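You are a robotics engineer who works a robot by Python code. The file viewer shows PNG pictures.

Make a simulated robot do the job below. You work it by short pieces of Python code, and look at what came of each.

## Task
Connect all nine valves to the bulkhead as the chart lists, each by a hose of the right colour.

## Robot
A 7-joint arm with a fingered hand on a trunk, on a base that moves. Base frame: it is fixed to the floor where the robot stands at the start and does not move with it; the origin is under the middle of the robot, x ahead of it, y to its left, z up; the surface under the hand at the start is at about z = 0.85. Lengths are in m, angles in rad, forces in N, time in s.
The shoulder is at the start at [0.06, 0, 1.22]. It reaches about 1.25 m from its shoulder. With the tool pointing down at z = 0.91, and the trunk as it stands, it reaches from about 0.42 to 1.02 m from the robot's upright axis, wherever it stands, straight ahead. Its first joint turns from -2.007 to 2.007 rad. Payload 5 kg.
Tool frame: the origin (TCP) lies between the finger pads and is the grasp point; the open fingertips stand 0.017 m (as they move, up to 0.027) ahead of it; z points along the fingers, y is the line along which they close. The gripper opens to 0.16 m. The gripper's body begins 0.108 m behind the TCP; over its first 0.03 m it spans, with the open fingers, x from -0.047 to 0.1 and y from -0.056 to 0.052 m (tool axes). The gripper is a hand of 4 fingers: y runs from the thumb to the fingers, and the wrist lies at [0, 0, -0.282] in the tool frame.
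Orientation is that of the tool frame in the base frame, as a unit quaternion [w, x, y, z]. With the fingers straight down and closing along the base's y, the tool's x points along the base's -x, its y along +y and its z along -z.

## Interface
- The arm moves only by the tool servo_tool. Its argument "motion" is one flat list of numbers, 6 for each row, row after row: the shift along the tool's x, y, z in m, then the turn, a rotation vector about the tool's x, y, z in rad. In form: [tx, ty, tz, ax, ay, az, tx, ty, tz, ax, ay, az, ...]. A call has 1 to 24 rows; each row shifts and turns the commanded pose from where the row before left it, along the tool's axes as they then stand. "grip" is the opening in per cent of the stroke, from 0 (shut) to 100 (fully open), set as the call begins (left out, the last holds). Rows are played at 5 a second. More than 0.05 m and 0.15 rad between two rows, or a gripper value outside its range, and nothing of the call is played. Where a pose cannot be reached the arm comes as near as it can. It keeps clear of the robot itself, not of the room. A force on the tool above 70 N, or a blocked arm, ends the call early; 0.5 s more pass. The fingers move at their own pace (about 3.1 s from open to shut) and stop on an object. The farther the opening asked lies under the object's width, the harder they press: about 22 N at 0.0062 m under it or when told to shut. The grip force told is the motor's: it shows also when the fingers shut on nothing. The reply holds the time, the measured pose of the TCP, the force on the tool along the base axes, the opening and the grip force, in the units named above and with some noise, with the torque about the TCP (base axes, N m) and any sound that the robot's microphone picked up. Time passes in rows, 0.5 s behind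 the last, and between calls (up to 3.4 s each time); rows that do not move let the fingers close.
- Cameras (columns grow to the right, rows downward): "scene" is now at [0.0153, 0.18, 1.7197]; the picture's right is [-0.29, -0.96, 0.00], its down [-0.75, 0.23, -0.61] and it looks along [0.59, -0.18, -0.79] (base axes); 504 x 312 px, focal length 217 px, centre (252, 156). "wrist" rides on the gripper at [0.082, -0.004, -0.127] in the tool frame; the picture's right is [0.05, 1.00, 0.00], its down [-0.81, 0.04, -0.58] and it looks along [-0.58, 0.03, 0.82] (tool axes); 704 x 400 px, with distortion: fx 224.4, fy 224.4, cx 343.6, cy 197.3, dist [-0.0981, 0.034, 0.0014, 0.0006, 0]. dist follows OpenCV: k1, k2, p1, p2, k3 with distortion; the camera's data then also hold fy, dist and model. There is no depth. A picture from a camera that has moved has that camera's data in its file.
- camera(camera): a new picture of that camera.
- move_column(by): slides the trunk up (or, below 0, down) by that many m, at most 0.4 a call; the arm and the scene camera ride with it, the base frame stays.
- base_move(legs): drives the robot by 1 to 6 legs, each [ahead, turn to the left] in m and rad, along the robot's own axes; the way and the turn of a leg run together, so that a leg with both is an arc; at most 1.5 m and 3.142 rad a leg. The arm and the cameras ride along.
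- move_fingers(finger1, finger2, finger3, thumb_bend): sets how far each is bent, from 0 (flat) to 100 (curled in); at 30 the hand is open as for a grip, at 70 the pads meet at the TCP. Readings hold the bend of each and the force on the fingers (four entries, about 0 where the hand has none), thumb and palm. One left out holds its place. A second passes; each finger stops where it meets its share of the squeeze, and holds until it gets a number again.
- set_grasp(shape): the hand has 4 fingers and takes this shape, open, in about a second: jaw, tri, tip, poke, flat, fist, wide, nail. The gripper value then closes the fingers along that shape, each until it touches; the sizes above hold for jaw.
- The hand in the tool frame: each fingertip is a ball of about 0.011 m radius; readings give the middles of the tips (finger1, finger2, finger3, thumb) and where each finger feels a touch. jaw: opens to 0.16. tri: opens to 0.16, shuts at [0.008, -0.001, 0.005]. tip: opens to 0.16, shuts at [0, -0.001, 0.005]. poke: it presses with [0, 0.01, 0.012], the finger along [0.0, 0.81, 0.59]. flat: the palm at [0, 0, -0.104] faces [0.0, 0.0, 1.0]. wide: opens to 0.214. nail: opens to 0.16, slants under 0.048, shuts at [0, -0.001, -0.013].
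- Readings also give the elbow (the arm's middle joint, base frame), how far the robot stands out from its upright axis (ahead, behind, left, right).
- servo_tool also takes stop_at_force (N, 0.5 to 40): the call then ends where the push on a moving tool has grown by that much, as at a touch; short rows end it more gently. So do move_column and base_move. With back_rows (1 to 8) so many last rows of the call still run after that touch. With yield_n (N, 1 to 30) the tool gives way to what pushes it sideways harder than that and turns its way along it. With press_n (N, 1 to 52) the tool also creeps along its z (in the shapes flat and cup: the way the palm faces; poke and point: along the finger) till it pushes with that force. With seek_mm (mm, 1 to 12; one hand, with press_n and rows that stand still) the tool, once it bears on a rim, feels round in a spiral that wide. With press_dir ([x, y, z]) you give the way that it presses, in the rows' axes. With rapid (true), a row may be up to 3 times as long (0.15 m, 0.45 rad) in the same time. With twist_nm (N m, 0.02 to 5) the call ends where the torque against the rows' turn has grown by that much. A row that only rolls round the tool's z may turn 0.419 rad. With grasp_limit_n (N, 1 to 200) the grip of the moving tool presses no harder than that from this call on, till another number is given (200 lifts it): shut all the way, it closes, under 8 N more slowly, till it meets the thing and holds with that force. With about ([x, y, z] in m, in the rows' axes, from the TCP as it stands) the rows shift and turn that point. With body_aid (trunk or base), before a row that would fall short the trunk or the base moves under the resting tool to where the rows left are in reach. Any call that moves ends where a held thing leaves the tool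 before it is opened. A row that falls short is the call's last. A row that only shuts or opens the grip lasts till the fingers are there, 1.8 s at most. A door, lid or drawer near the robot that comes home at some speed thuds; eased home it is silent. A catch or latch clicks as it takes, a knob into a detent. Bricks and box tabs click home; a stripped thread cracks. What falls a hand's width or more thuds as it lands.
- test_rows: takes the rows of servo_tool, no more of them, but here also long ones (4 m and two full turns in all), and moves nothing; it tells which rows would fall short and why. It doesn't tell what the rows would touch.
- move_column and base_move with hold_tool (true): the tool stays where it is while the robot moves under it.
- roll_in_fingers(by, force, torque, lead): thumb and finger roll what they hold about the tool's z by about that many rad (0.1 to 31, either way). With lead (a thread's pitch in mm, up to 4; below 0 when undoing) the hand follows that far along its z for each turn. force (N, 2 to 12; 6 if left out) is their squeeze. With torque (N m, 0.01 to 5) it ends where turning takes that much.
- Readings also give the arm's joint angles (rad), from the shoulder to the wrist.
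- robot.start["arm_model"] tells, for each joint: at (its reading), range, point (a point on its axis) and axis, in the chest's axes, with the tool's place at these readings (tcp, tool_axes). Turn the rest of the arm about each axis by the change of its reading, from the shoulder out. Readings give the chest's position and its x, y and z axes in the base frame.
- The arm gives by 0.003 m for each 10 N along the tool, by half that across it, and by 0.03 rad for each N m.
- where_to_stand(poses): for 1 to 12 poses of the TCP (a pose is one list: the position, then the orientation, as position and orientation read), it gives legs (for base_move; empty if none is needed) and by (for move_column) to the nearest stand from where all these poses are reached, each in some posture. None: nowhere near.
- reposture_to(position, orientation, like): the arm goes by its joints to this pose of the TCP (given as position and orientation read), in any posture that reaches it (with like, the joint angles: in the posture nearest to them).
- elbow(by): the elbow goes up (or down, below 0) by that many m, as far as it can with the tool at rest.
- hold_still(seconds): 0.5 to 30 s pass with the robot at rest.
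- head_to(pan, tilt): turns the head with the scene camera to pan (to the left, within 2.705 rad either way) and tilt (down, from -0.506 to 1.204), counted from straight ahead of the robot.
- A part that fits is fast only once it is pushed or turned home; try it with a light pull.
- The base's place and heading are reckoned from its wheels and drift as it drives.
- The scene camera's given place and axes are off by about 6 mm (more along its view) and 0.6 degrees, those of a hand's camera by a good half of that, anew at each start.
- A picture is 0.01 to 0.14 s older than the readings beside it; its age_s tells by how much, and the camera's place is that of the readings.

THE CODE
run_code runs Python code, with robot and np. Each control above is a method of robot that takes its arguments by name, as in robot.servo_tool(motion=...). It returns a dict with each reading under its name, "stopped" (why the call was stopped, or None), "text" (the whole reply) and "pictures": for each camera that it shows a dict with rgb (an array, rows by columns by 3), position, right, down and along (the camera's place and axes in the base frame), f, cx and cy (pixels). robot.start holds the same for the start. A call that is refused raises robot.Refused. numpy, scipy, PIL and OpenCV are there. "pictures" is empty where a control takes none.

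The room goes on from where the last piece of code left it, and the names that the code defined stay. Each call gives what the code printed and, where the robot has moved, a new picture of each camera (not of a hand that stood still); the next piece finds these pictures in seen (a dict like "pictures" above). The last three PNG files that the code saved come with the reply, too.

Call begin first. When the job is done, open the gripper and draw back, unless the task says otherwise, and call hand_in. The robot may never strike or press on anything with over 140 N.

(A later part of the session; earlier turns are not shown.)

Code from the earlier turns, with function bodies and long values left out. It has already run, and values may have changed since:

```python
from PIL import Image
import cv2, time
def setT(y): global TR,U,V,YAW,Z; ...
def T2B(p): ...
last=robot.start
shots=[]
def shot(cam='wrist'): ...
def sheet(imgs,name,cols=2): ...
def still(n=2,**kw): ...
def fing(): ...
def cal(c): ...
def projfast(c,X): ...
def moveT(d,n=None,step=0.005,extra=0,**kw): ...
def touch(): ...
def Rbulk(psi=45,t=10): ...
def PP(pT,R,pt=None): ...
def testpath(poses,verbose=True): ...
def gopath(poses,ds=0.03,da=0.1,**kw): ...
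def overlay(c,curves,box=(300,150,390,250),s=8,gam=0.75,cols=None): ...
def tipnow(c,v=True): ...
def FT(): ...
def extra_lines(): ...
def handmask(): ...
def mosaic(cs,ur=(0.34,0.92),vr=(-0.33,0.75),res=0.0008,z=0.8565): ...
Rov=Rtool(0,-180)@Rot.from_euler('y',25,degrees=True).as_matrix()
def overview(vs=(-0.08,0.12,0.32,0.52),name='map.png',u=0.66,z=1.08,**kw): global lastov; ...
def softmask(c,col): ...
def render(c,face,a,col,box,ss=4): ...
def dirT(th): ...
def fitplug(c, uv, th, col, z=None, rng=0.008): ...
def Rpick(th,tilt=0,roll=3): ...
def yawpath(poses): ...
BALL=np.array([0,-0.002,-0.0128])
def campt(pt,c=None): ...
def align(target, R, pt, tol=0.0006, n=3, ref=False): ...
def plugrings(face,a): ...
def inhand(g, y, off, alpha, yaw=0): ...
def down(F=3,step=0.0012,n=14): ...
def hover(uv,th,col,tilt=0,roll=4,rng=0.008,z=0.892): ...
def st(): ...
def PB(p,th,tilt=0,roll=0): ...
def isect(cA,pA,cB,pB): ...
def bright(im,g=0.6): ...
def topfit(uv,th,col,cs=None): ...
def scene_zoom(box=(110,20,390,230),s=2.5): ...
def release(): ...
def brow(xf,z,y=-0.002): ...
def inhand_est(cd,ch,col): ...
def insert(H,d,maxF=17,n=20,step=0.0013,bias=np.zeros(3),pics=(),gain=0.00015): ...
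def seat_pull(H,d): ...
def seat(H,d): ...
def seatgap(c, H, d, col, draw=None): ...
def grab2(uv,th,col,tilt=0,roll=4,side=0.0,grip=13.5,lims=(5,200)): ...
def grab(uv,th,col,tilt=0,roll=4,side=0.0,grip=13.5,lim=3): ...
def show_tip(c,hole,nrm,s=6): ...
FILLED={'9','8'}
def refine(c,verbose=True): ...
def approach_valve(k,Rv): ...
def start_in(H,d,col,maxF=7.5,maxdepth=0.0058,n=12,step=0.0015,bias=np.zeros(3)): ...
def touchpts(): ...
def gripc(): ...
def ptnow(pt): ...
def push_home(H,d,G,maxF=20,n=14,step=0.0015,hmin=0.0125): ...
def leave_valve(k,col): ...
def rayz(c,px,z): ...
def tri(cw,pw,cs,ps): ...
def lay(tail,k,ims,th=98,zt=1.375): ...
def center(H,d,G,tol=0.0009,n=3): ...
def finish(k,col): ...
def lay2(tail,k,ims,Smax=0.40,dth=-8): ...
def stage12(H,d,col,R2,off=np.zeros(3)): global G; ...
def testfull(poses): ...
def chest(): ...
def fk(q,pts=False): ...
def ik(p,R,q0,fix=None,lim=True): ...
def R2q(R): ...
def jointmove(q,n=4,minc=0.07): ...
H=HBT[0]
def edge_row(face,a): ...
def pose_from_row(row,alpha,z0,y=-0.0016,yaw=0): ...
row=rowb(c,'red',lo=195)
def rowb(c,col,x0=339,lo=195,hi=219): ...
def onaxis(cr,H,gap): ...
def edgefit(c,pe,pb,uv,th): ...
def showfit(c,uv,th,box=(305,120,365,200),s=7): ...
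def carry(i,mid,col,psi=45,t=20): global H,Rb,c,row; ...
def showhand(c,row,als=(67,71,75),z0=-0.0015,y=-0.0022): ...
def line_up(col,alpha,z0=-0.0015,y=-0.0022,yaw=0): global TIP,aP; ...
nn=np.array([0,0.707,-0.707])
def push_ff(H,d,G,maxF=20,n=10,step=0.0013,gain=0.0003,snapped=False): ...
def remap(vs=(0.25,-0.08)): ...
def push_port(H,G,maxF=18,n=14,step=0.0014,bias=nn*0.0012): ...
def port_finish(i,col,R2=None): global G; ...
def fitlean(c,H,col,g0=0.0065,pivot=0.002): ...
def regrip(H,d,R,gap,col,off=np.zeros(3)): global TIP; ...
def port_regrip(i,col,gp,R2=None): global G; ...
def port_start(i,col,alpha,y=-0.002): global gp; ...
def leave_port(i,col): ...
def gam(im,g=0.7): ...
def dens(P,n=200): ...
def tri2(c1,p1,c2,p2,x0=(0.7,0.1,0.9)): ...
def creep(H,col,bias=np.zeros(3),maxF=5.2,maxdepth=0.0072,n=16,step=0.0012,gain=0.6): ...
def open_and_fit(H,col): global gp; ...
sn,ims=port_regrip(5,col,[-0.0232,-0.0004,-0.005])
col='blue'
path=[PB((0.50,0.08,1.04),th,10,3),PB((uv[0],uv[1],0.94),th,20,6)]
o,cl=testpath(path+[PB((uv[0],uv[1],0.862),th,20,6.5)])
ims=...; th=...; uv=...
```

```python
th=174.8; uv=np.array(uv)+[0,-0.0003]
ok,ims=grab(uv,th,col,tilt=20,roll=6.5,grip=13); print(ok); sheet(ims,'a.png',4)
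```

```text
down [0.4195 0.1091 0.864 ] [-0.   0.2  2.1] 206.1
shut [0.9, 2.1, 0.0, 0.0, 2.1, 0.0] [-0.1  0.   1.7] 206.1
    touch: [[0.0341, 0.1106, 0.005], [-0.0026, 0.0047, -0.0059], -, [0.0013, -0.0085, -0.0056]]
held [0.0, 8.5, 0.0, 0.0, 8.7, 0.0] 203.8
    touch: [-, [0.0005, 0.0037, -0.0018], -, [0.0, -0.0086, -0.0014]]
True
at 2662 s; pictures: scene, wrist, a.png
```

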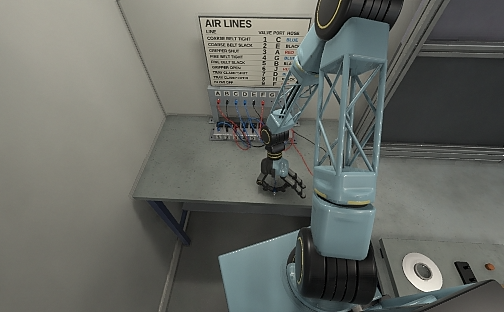

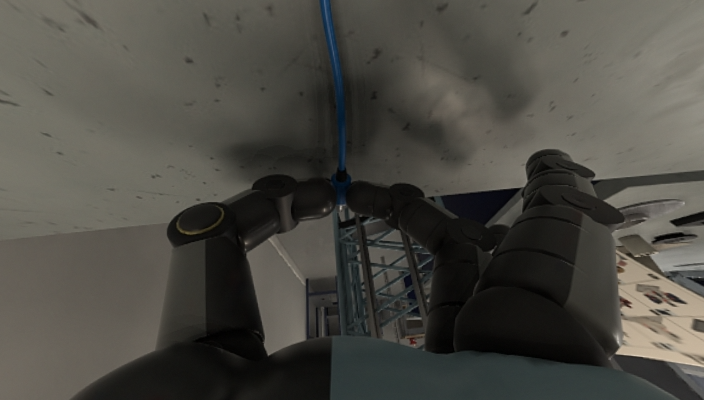

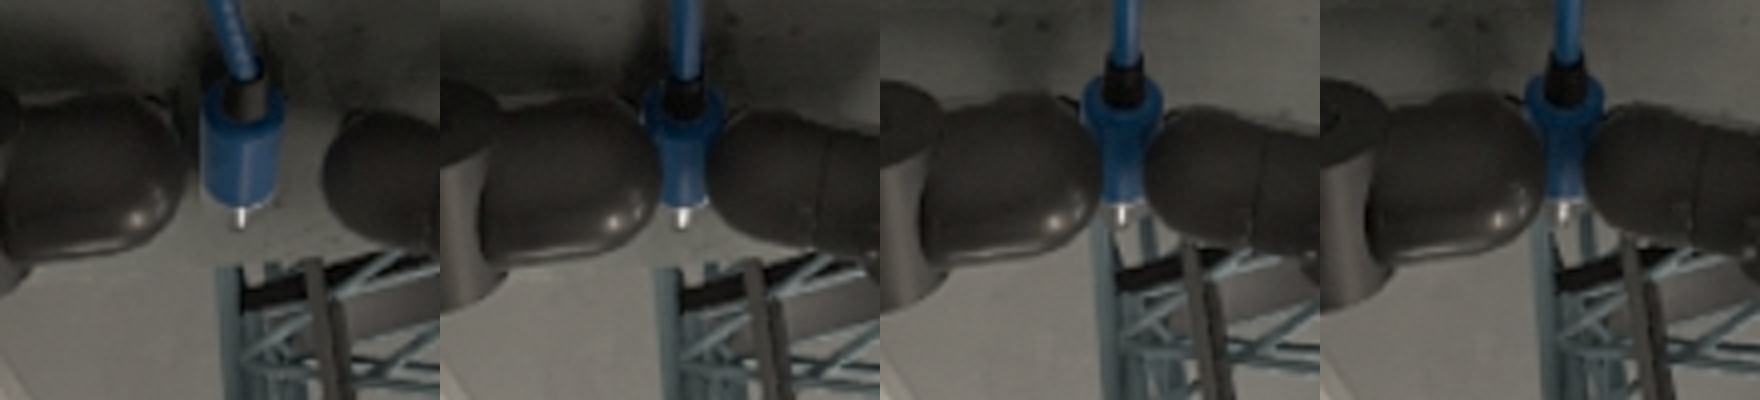

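```python
c=carry(6,[PB((0.455,0.108,0.94),th,20,3),PB((0.55,0.10,1.04),230,20,0),PB((0.60,0.09,1.085),285,20,0),PB((0.645,0.09,1.10),330,20,0)],col)
if c is not None: sheet(showhand(c,row),'a.png',4); Image.fromarray(scene_zoom((190,60,350,205),6)).save('b.png')
```

```text
every row is in reach [(0.0157, 'th', 'table', np.float64(0.0)), (0.0779, 'th', 'table', np.float64(0.0)), (0.1037, 'f3', 'plate', np.float64(1.0)), (0.0949, 'f3', 'plate', np.float64(0.46)), (0.1017, 'f3', 'chart', np.float64(1.0)), (0.0451, 'f3', 'plate', np.float64(1.0))]
T pos [0.7751 0.1362 1.0145] z [ 0.34  0.67 -0.66] x [-0.94  0.25 -0.24] F [-0.3  0.4  0.3] w 0.1276 gf 8.5 q [ 1.32  1.28  1.3   1.9  -0.94  0.43 -0.88] elb [ 0.36 -0.35  1.35]
[] [0.0, 8.6, 0.0, 0.0, 8.6, 0.0]
    touch: [-, [-0.0004, 0.0041, -0.0029], -, [0.0008, -0.0078, -0.0022]]
row 203.72840299645168
at 2677 s; pictures: scene, wrist, a.png, b.png
```

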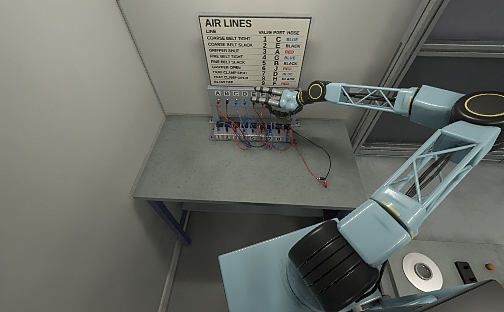

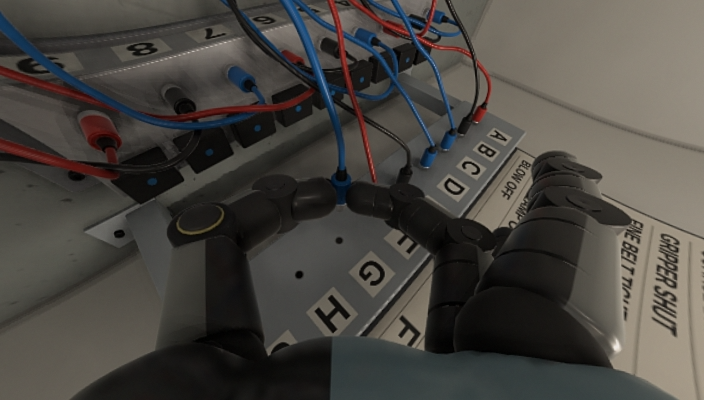

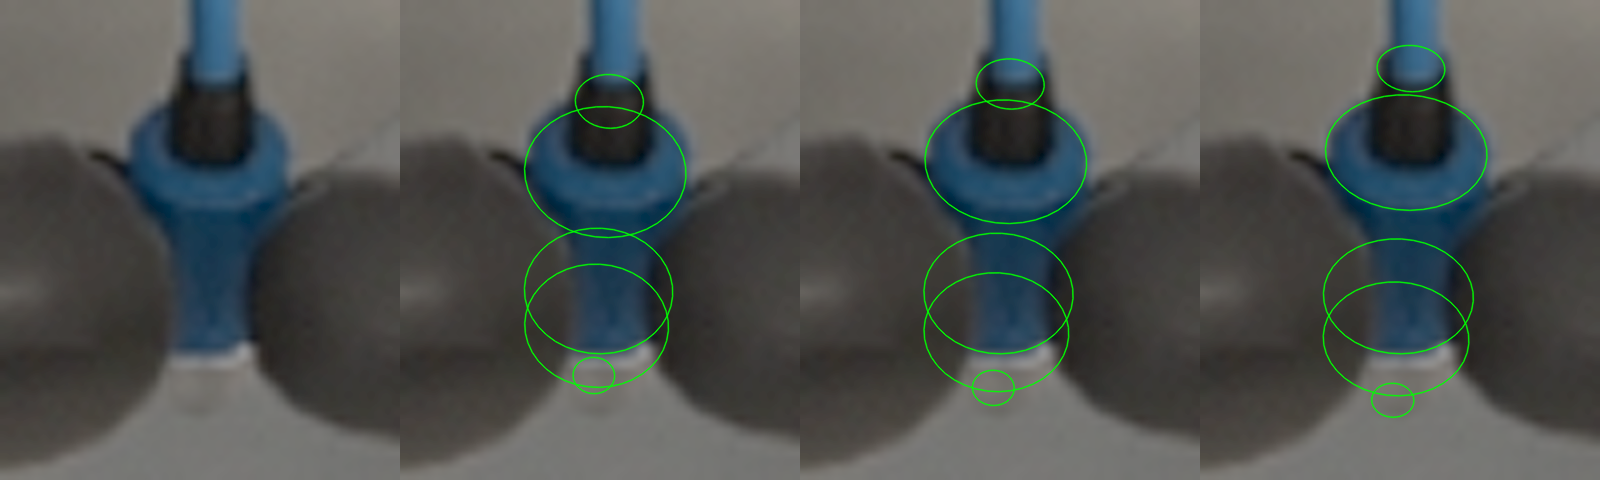

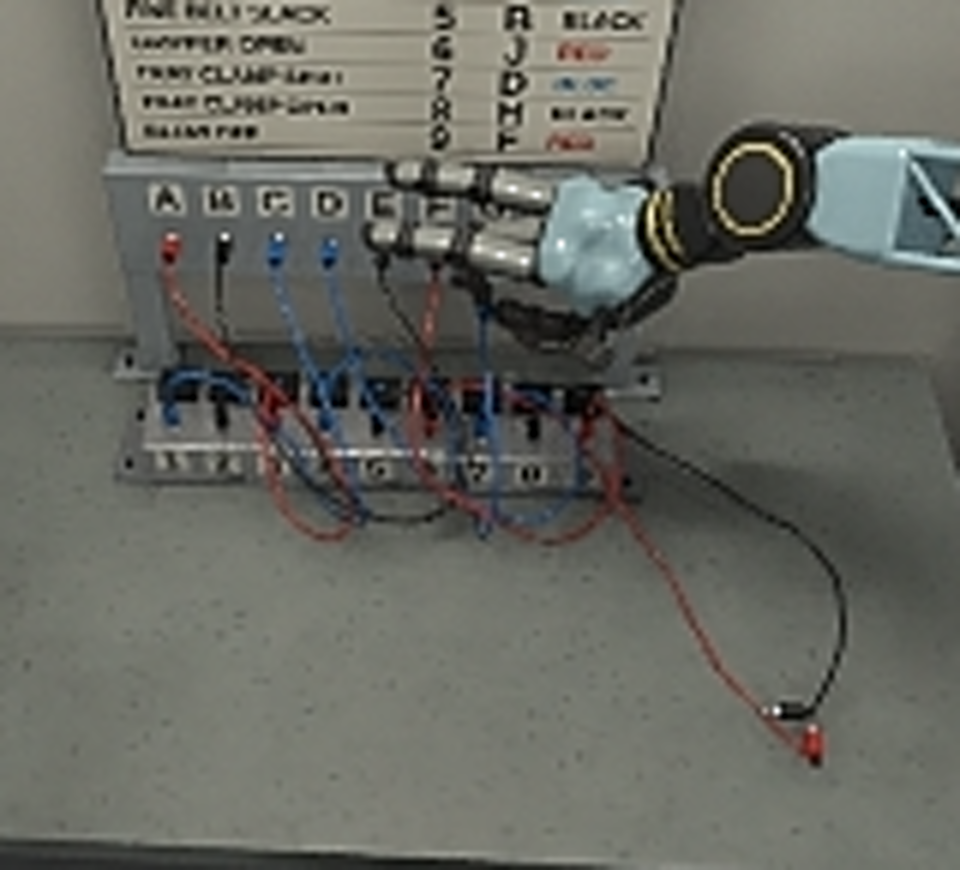

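```python
Rb=Rbulk(45,19)
c=line_up(col,74.5,y=-0.0018); ims=show_tip(c,H,U,s=6); still(3); print(FT())
if np.linalg.norm(FT())<1.5:
    c,depth,slip,log=creep(H,col,bias=nn*0.0003)
    print('gap',seatgap(c,H,(1,0,0),col)); touch()
    ims+=show_tip(c,H,U,s=6)[1:]
    sheet([overlay(x,[],(315,165,365,225),6,gam=0.6) for x in log[-12:]],'b.png',6)
sheet(ims,'a.png',3)
```

```text
[-0.0238 -0.0018  0.0051]
[(0.0036, 'f3', 'chart'), (0.0056, 'palm', 'plate'), (0.0099, 'th', 'plate')]
[-0.1  0.7 -0.7]
[-0.0001 -0.0001  0.0006] [ 0.6  0.6 -0.6] row 203.7
refine H res 0.05 d [ 0.0002 -0.0016 -0.0003] [-0.0006  0.0006 -0.0018]
[-0.0039  0.0001 -0.0006]
[ 0.   0.1 -0.4]
0 [-2.1 -0.2 -0.5] [-0.   0.6 -0.1] 0.0 [8.6, 8.7] []
1 [-1.3 -0.4 -0.7] [-0.2  0.   0. ] 0.0 [8.7, 8.8] []
2 [-1.4 -0.6  0.7] [ 0.2  0.1 -0.5] 0.0 [8.5, 8.6] []
3 [0.7 0.4 0.2] [-0.1  0.2 -0.3] -0.0 [8.6, 8.7] []
4 [ 2.7  0.2 -0.5] [-0.  -0.  -0.4] 0.0 [8.6, 8.7] []
5 [ 2.8  0.6 -0.3] [-0.9 -0.9  0.1] -1.0 [8.9, 9.3] []
6 [ 3.7  0.5 -0.1] [-2.6  0.1  0.2] -1.0 [9.1, 9.2] []
7 [ 3.9  0.5 -0.2] [-2.8 -0.3  0.2] -1.0 [9.2, 9.0] []
8 [5.  0.2 0.1] [-4.9  1.1  0.3] -1.0 [9.9, 8.7] []
9 [ 9.3  0.5 -0.7] [-3.2  0.4  0. ] -2.2 [8.3, 8.4] []
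gap 0.006181680885032733
    touch: [-, [0.001, 0.0043, -0.0019], -, [0.0025, -0.0079, -0.0024]]
at 2689 s; pictures: scene, wrist, b.png, a.png
```

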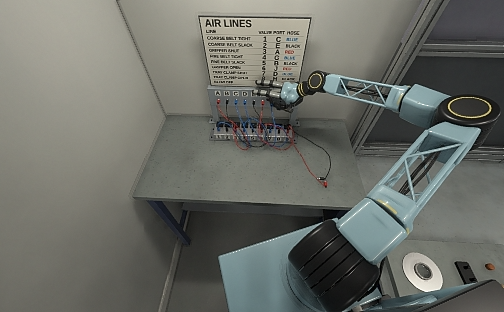

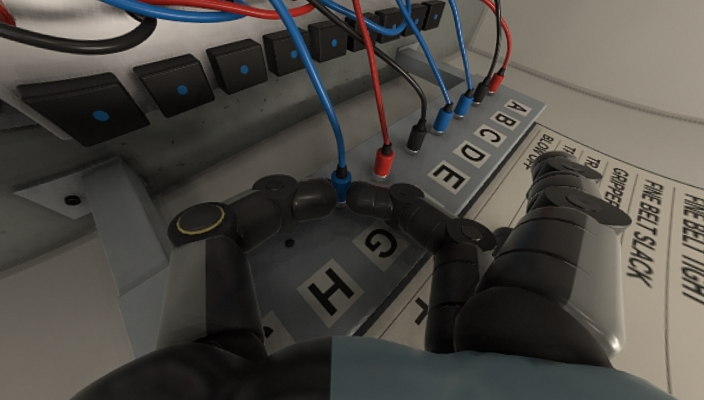

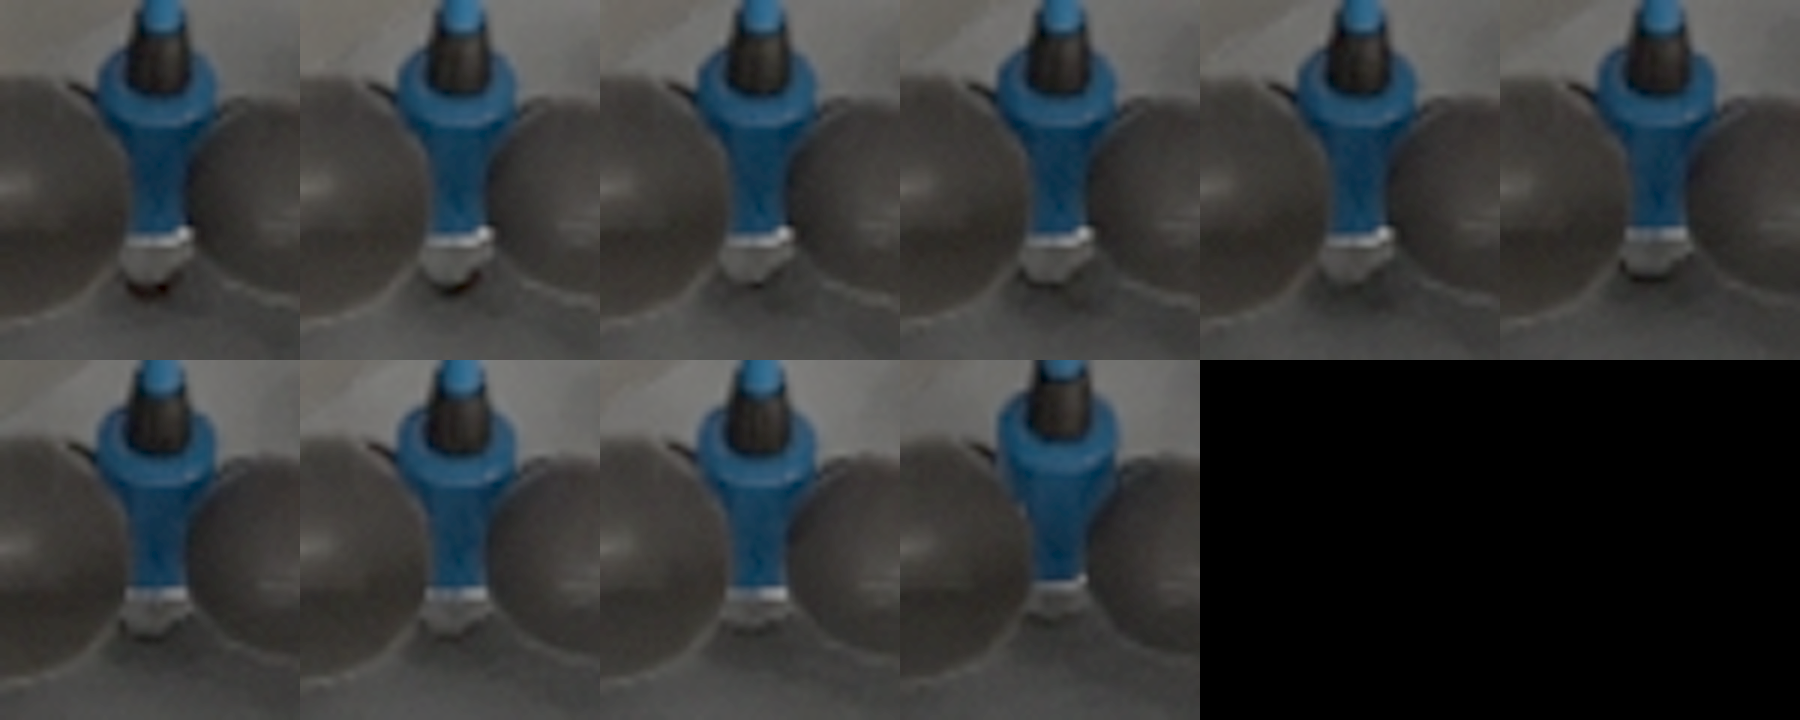

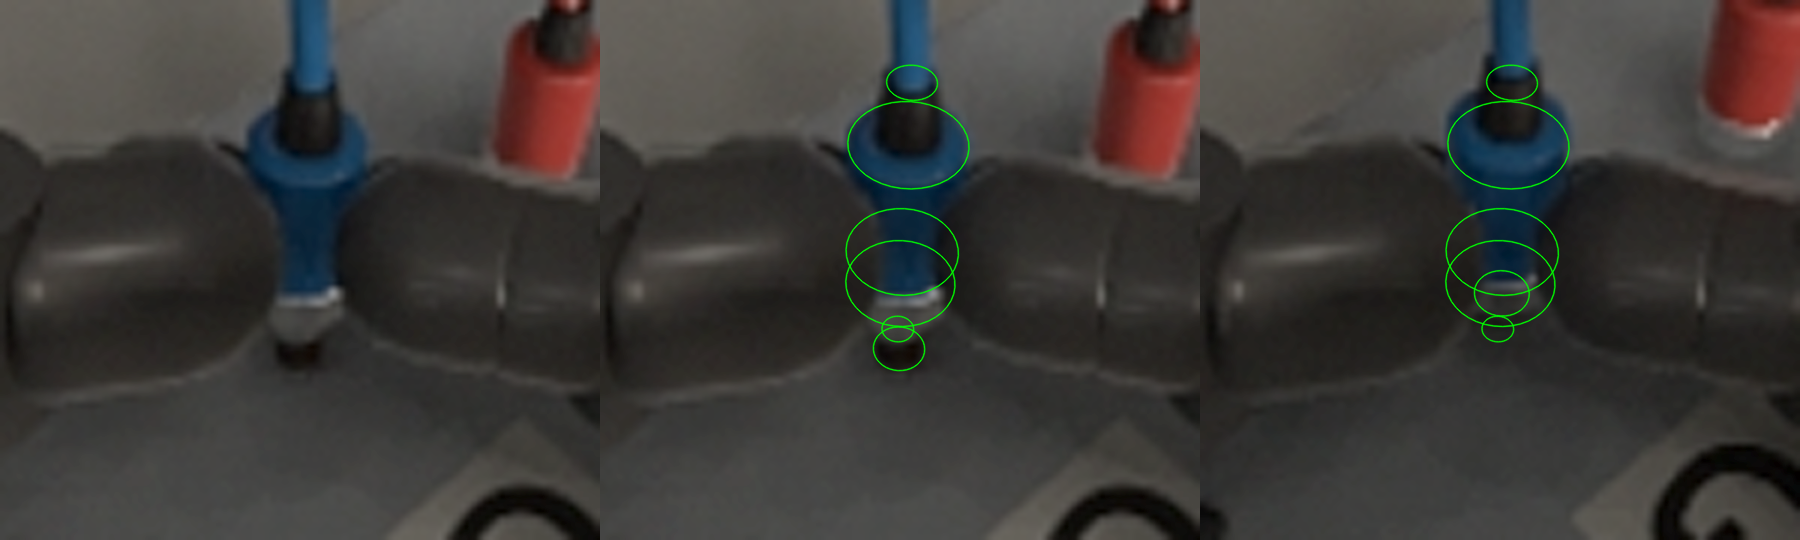

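```python
ims=open_and_fit(H,col); sheet(ims,'a.png',2)
```

```text
open [-0.4 -0.  -0.1] []
lean fit gap 0.0046 tilts [-3.4  5.8] q 0.89
grip point [-22.4   1.5  -2.5] axis [ 0.993 -0.059  0.101]
at 2692 s; pictures: scene, wrist, a.png
```

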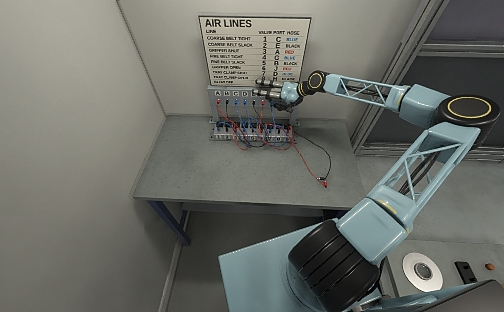

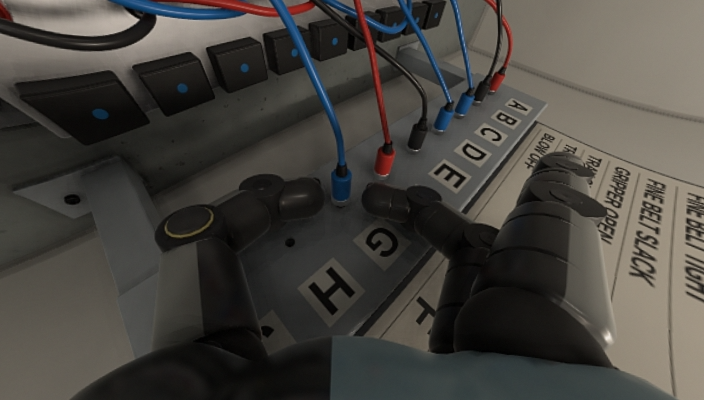

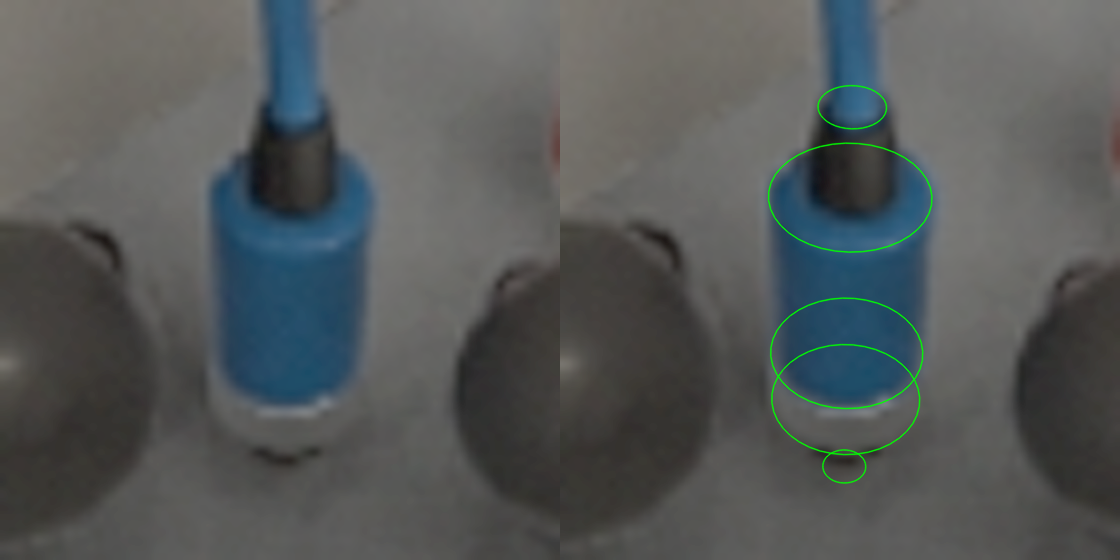

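```python
sn,ims=port_regrip(6,col,[-0.0232,0.0012,-0.0024]); sheet(ims,'a.png',5); print(sn,FILLED)
```

```text
at [ 0.0005 -0.0005 -0.0003] [-0.1 -1.5 -0.7] []
[0.0, 18.4, 0.1, 0.1, 18.9, 0.0] [ 0.6 -0.1  0.7]
    touch: [-, [0.0004, 0.0057, -0.0129], -, [-0.0002, -0.0067, -0.0143]]
TIP [-0.027  -0.0013 -0.0035]
G [ 0.0001 -0.0005 -0.0136] over axis [-24.5   2.2  -1. ]
center [-24.5   1.3  -0.1] [2.3 0.7 0.2]
center [-22.5   0.9  -1. ] [-0.   2.3  0.1]
0 [-23.6   0.2  -0. ] [-3.6  1.9 -0.8] [0.0, 19.0, 0.0, 18.0, 0.1] []
1 [-21.5   0.7  -0.7] [-7.2  1.3 -0.7] [0.0, 19.0, 0.0, 18.3, 0.0] []
2 [-21.8   1.2  -0.8] [-8.5  1.1  0.4] [0.0, 19.0, 0.0, 18.7, 0.0] []
3 [-20.5   1.5  -1.2] [-10.1   1.3  -0. ] [0.0, 19.2, 0.0, 19.0, 0.0] []
4 [-19.3   1.6  -0.8] [-9.9  0.4  0. ] [0.0, 19.1, 0.0, 19.8, 0.0] []
5 [-16.4   1.5  -1.2] [-9.3  0.6 -0.4] [0.0, 19.3, 0.1, 19.6, 0.0] ['heard: snap']
6 [-16.8   1.4  -1.1] [-8.8  1.6 -0. ] [0.0, 19.5, 0.1, 18.9, 0.0] []
7 [-16.6   1.5  -1. ] [-12.7   0.7  -0.3] [0.1, 19.4, 0.1, 19.6, 0.0] []
snap True
    touch: [-, [-0.0001, 0.0065, -0.0131], -, [0.0003, -0.0073, -0.0149]]
open [-4.   0.3 -0.2] []
gap 0.0005953426833469879 [-0.8  0.1 -0.2] []
[-0.6 -0.6  0.5] []
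True {'F', '4', '9', '3', '8', 'G', '5', '2', '1', 'C', 'D', 'B', 'A', '7', '6', 'E'}
at 2710 s; pictures: scene, wrist, a.png
```

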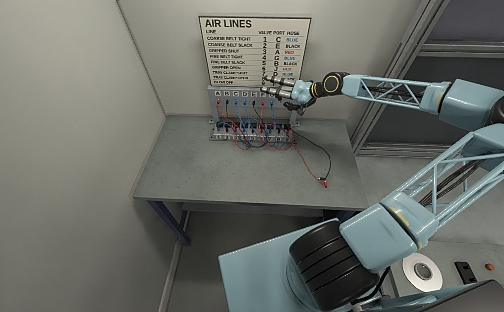

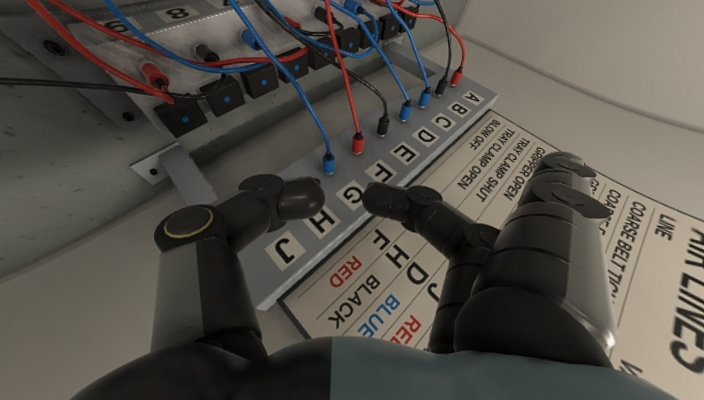

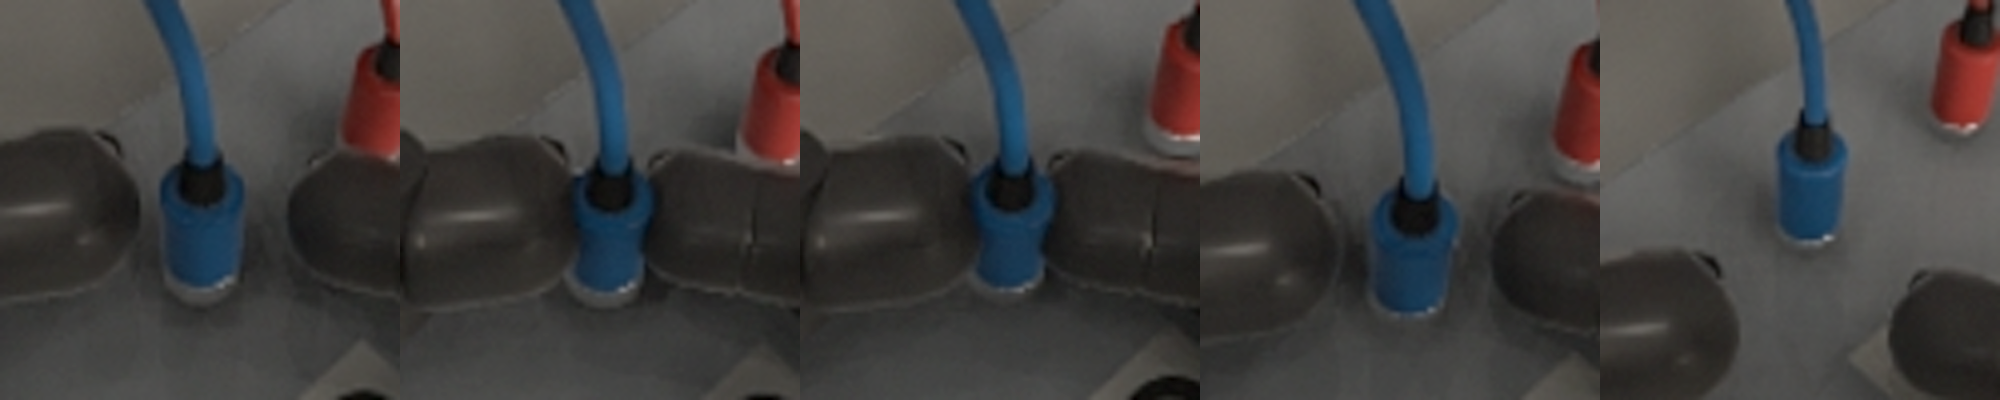

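```python
path=[PB((0.62,0.12,1.16),320,10,0),PB((0.55,0.05,1.16),260,5,0),PP((0.58,0.0,1.12),Rov)]
o,cl=testpath(path)
if o:
    gopath(path,ds=0.04,da=0.13); overview(vs=(0.02,-0.11),u=0.60,z=1.08,ur=(0.40,0.86),vr=(-0.30,0.25),res=0.0005); st()
```

```text
every row is in reach [(0.0662, 'f3', 'chart', np.float64(0.0)), (0.1265, 'f3', 'chart', np.float64(0.08)), (0.1672, 'f1', 'plate', np.float64(0.08))]
T pos [ 0.602  -0.1111  1.0778] z [ 0.42  0.   -0.91] x [ 0.91 -0.    0.42] F [-0.   0.3  0.2] w 0.16 gf 0.0 q [ 1.21  0.28  0.61  2.33 -0.21  0.16  1.47] elb [ 0.19 -0.09  1.69]
at 2721 s; pictures: scene, wrist, map.png
```

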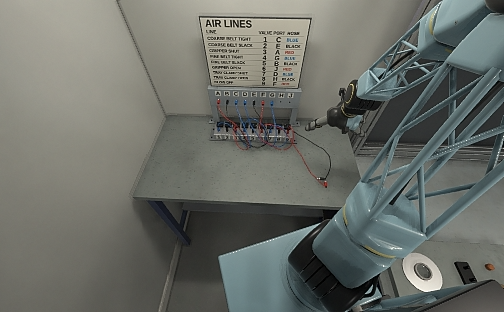

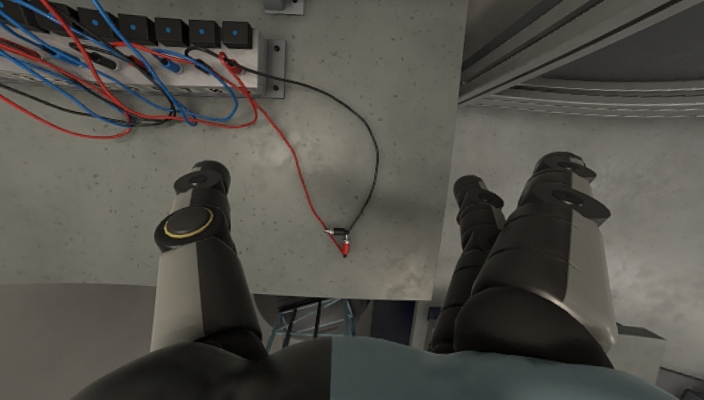

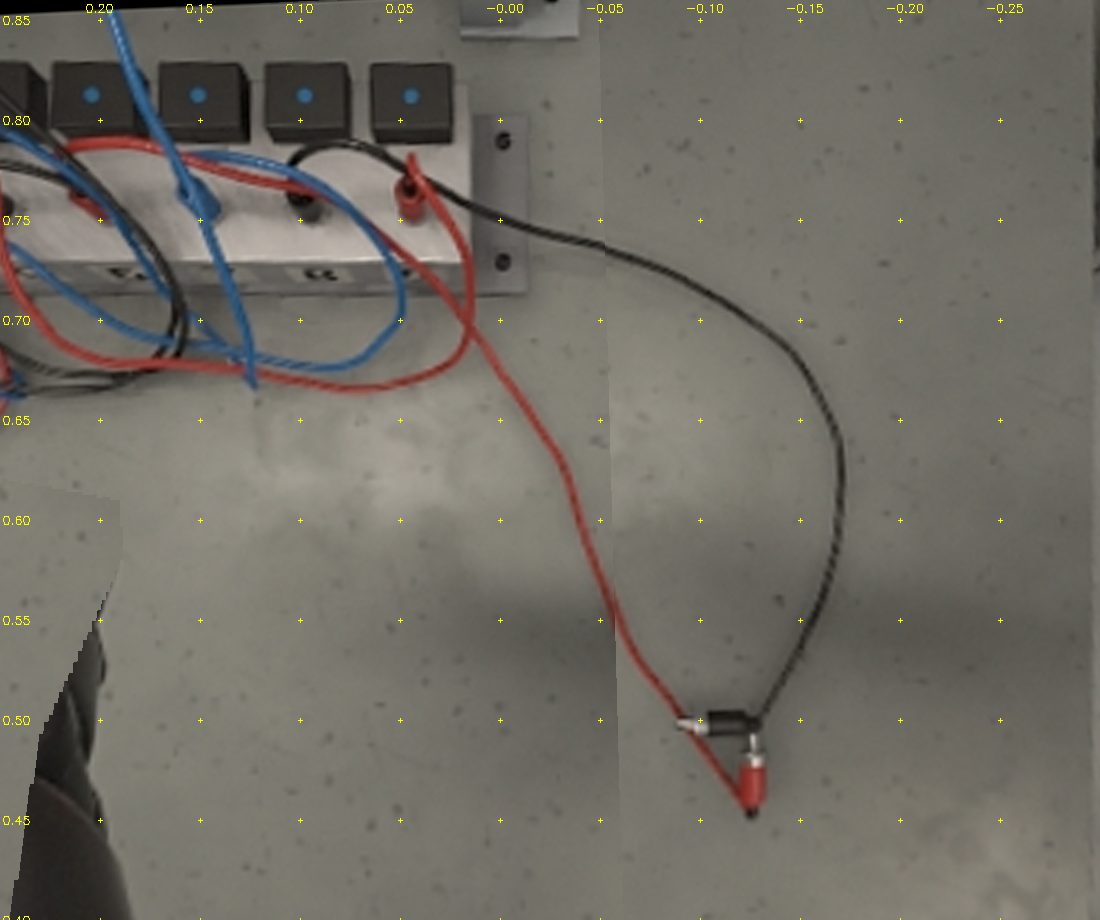

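```python
th=166; uv=(0.556,-0.159)
path=[PB((0.56,-0.14,1.0),175,8,3),PB((*uv,0.93),th,5,4),PB((*uv,0.885),th,5,4)]
o,cl=testpath(path+[PB((*uv,0.863),th,5,4)])
if o:
    gopath(path[:2],ds=0.025,grip=14)
    while abs(last['gripper_width']-0.0224)>0.003: still(3)
    gopath(path[2:],ds=0.012); st()
    c=shot(); cc=cal(c)
    Image.fromarray(overlay(c,[circ_ for circ_ in [np.array([projfast(cc,T2B([uv[0]+0.003*np.cos(a),uv[1]+0.003*np.sin(a),0.852])) for a in np.linspace(0,6.3,20)])]],(200,60,480,280),4.5)).save('a.png')
```

```text
every row is in reach [(0.1379, 'th', 'table', np.float64(1.0)), (0.0677, 'th', 'table', np.float64(1.0)), (0.0227, 'th', 'table', np.float64(1.0)), (0.0007, 'th', 'table', np.float64(1.0))]
T pos [ 0.5557 -0.1617  0.8731] z [-0.11 -0.04 -0.99] x [ 0.96 -0.24 -0.09] F [-0.8  0.5  0.2] w 0.0218 gf 0.0 q [ 0.83  0.72  0.2   2.08 -0.46  0.48  1.92] elb [ 0.38 -0.14  1.57]
at 2726 s; pictures: scene, wrist, a.png
```

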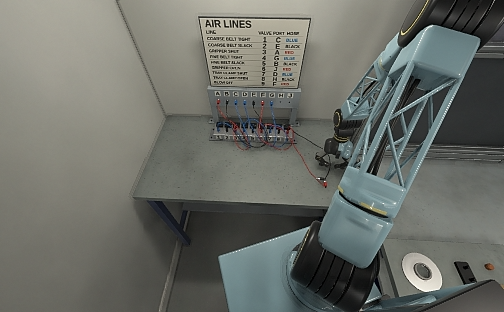

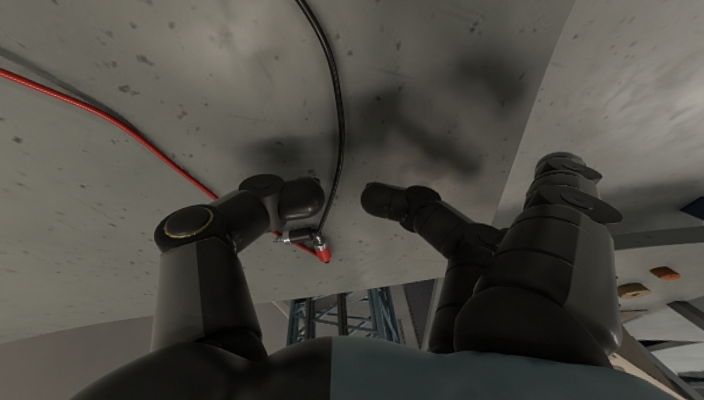

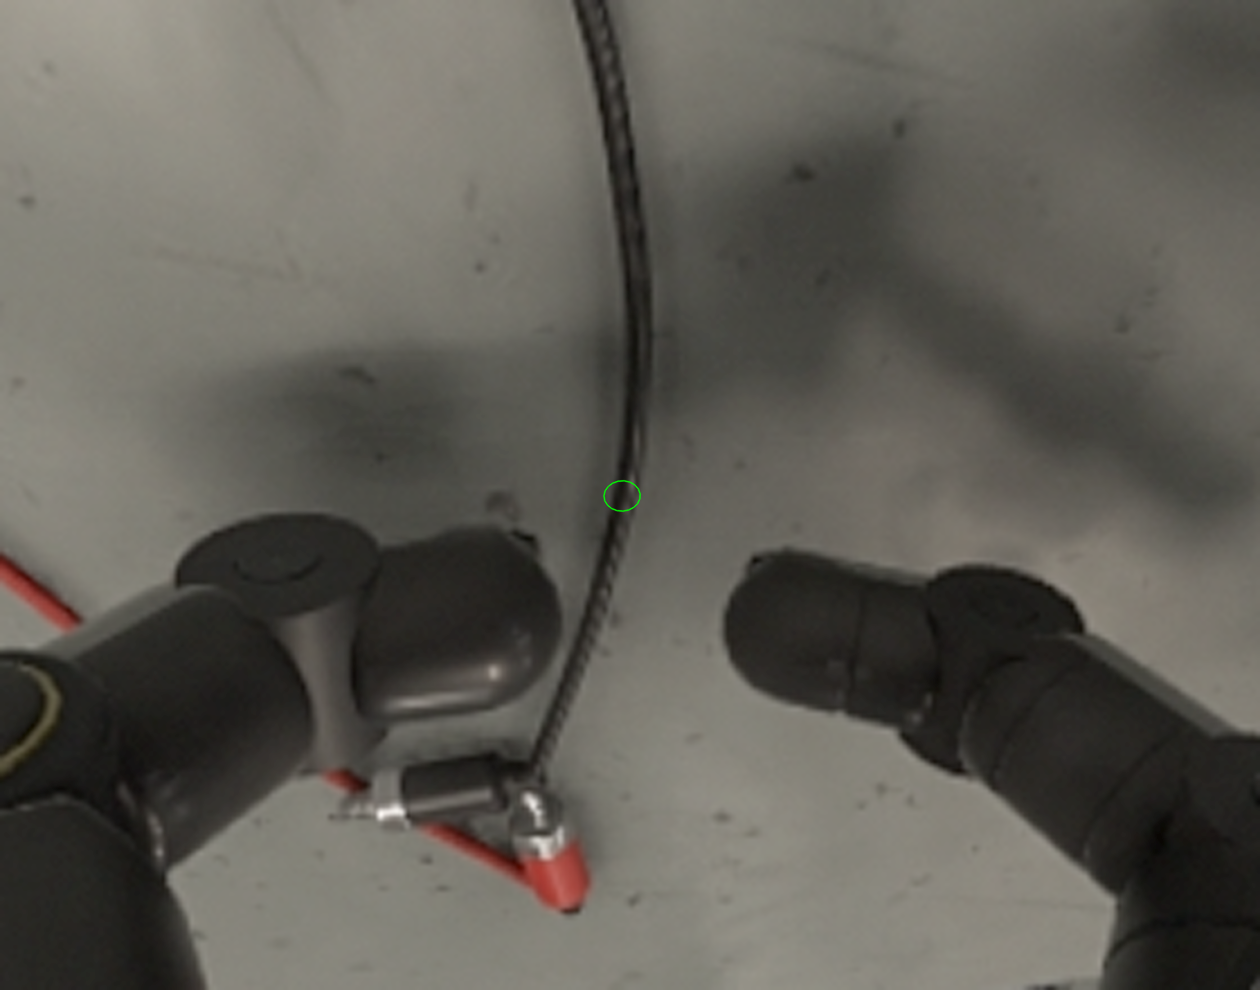

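```python
c,e=align([uv[0],uv[1],0.870],Rpick(th,5,4),BALL,tol=0.001,n=2)
print(down()); ims=[overlay(shot(),[],(270,120,410,280),3.2)]
still(8,grip=0,grasp_limit_n=200); fing(); touch(); print(FT()); ims+=[overlay(shot(),[],(270,120,410,280),3.2)]
moveT((0.004,0,0.012),step=0.004,extra=2); fing(); touch(); ims+=[overlay(shot(),[],(270,120,410,280),3.2)]
sheet(ims,'a.png',3)
```

```text
[0.  0.4 2.3]
nail w 0.0 bend [17.0, 75.0, 25.0, 84.0] tips [[0.0295, 0.1072, -0.0011], [0.0007, 0.0079, -0.0115], [-0.0296, 0.0983, 0.0026], [-0.0001, -0.0112, -0.0134]] ff [3.5, 0.0, 1.3, 0.0, 0.0, 0.0] gf 22.6
    touch: [[0.0314, 0.1055, 0.0071], -, [-0.0312, 0.0975, 0.0115], -]
[0.  0.3 2.6]
nail w 0.0 bend [26.0, 75.0, 27.0, 84.0] tips [[0.03, 0.0966, 0.0038], [0.0007, 0.0079, -0.0115], [-0.0297, 0.0949, 0.0039], [-0.0001, -0.0112, -0.0134]] ff [0.1, 0.1, 0.0, 0.0, 0.0, 0.0] gf 22.5
at 2738 s; pictures: scene, wrist, a.png
```

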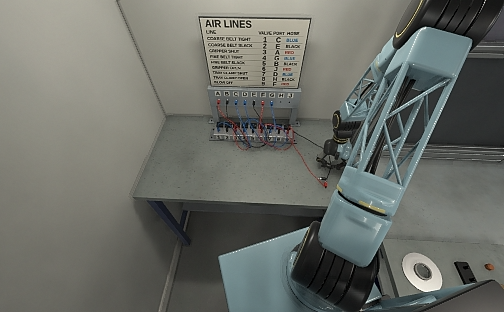

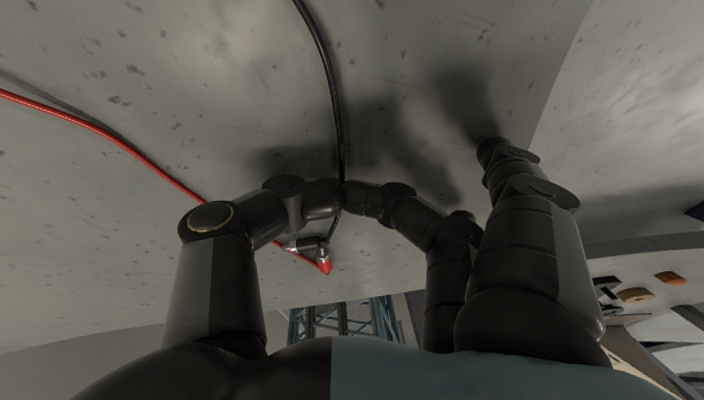

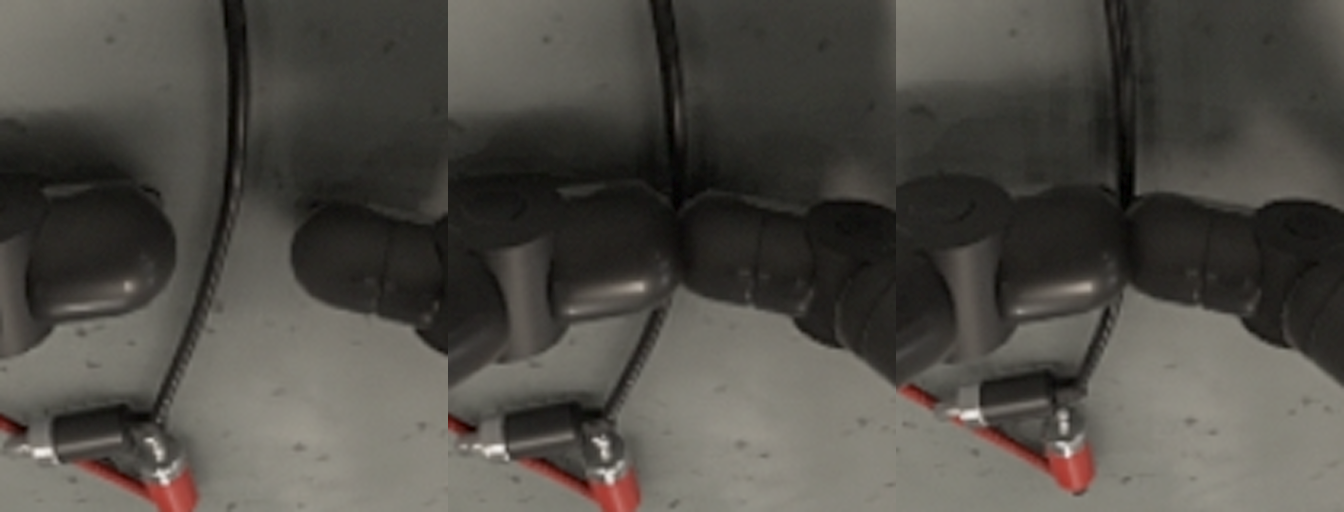

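```python
ims=[]
for k in range(4):
    moveT((0.0135,-0.001,0.0),step=0.0035,extra=1); print(FT(),extra_lines()); ims+=[overlay(shot(),[],(250,110,420,290),2.8)]
sheet(ims,'a.png',4); st()
```

```text
[-0.2 -0.4  0.3] []
[-0.1  0.6  0.6] []
[ 0.1  0.3 -1.1] []
[ 0.5 -0.   0.6] []
T pos [ 0.6131 -0.163   0.861 ] z [-0.11 -0.05 -0.99] x [ 0.97 -0.24 -0.09] F [ 0.5 -0.   0.6] w 0.0 gf 21.7 q [ 0.81  0.79  0.21  1.94 -0.44  0.55  1.91] elb [ 0.41 -0.14  1.54]
at 2742 s; pictures: scene, wrist, a.png
```

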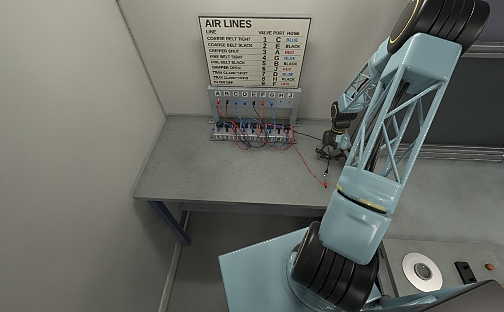

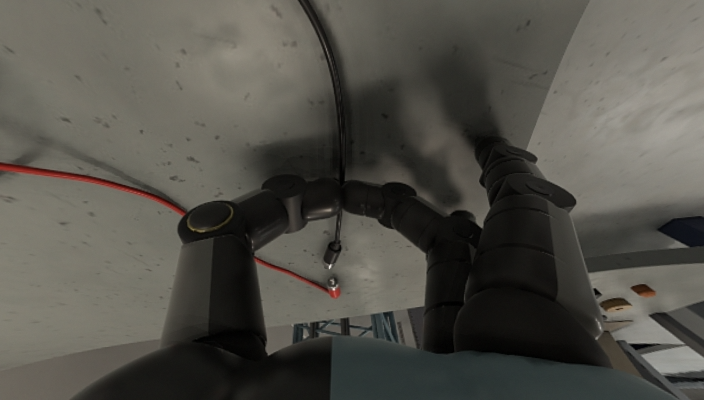

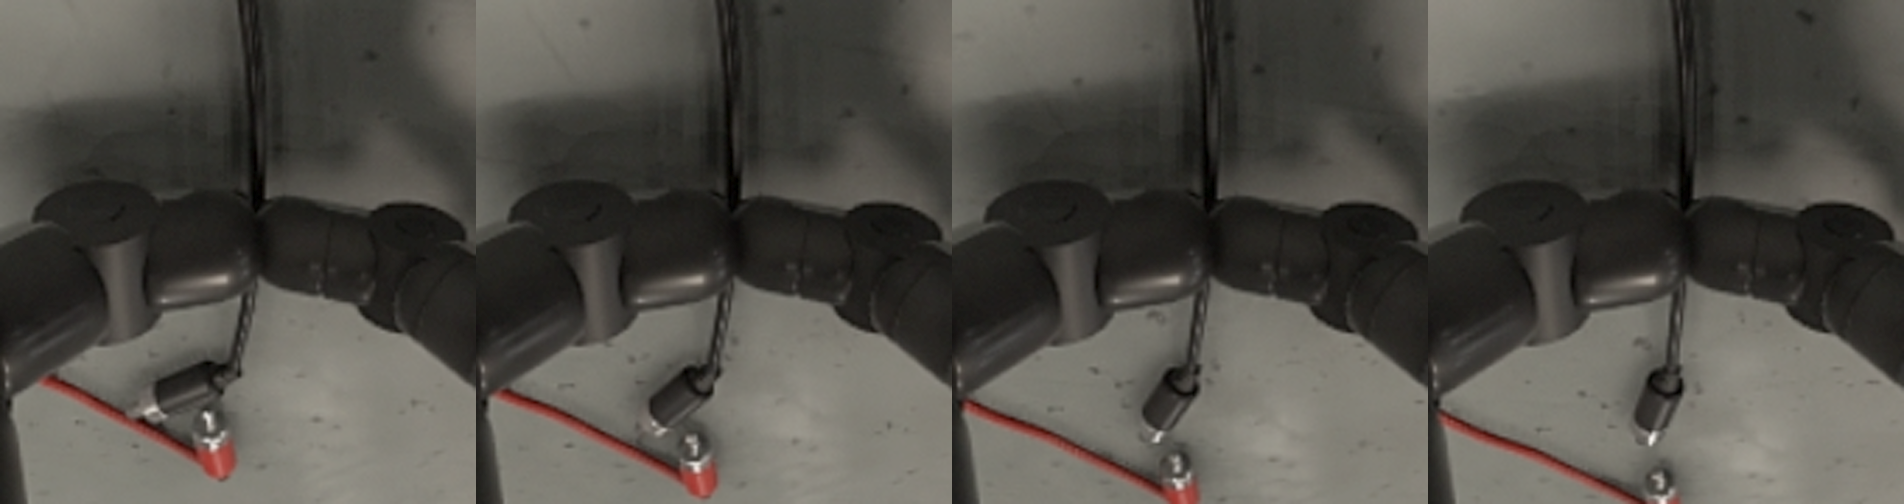

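```python
moveT((0.014,0.0,-0.003),step=0.0035,extra=1); print(FT())
still(5,grip=16); ims=[overlay(shot(),[],(250,110,420,290),2.8)]
moveT((0,0,0.03),step=0.006,extra=1); ims+=[overlay(shot(),[],(250,110,420,290),2.8)]; print(FT())
sheet(ims,'a.png',4)
path=[PB((0.61,-0.14,0.98),175,8,3),PP((0.60,-0.11,1.06),Rov)]
if testpath(path)[0]:
    gopath(path,ds=0.02); overview(vs=(-0.11,),u=0.60,z=1.06,ur=(0.40,0.86),vr=(-0.30,0.25),res=0.0005); st()
```

```text
[-1.   0.1  1.7]
[ 0.1 -0.7  0.3]
every row is in reach [(0.0402, 'th', 'table', np.float64(0.0)), (0.1179, 'th', 'table', np.float64(0.0))]
T pos [ 0.6018 -0.1145  1.057 ] z [ 0.42  0.01 -0.91] x [0.91 0.   0.42] F [ 0.5 -0.2 -0.4] w 0.1509 gf 0.0 q [ 1.17  0.32  0.56  2.33 -0.28  0.13  1.53] elb [ 0.21 -0.11  1.68]
at 2752 s; pictures: scene, wrist, a.png, map.png
```

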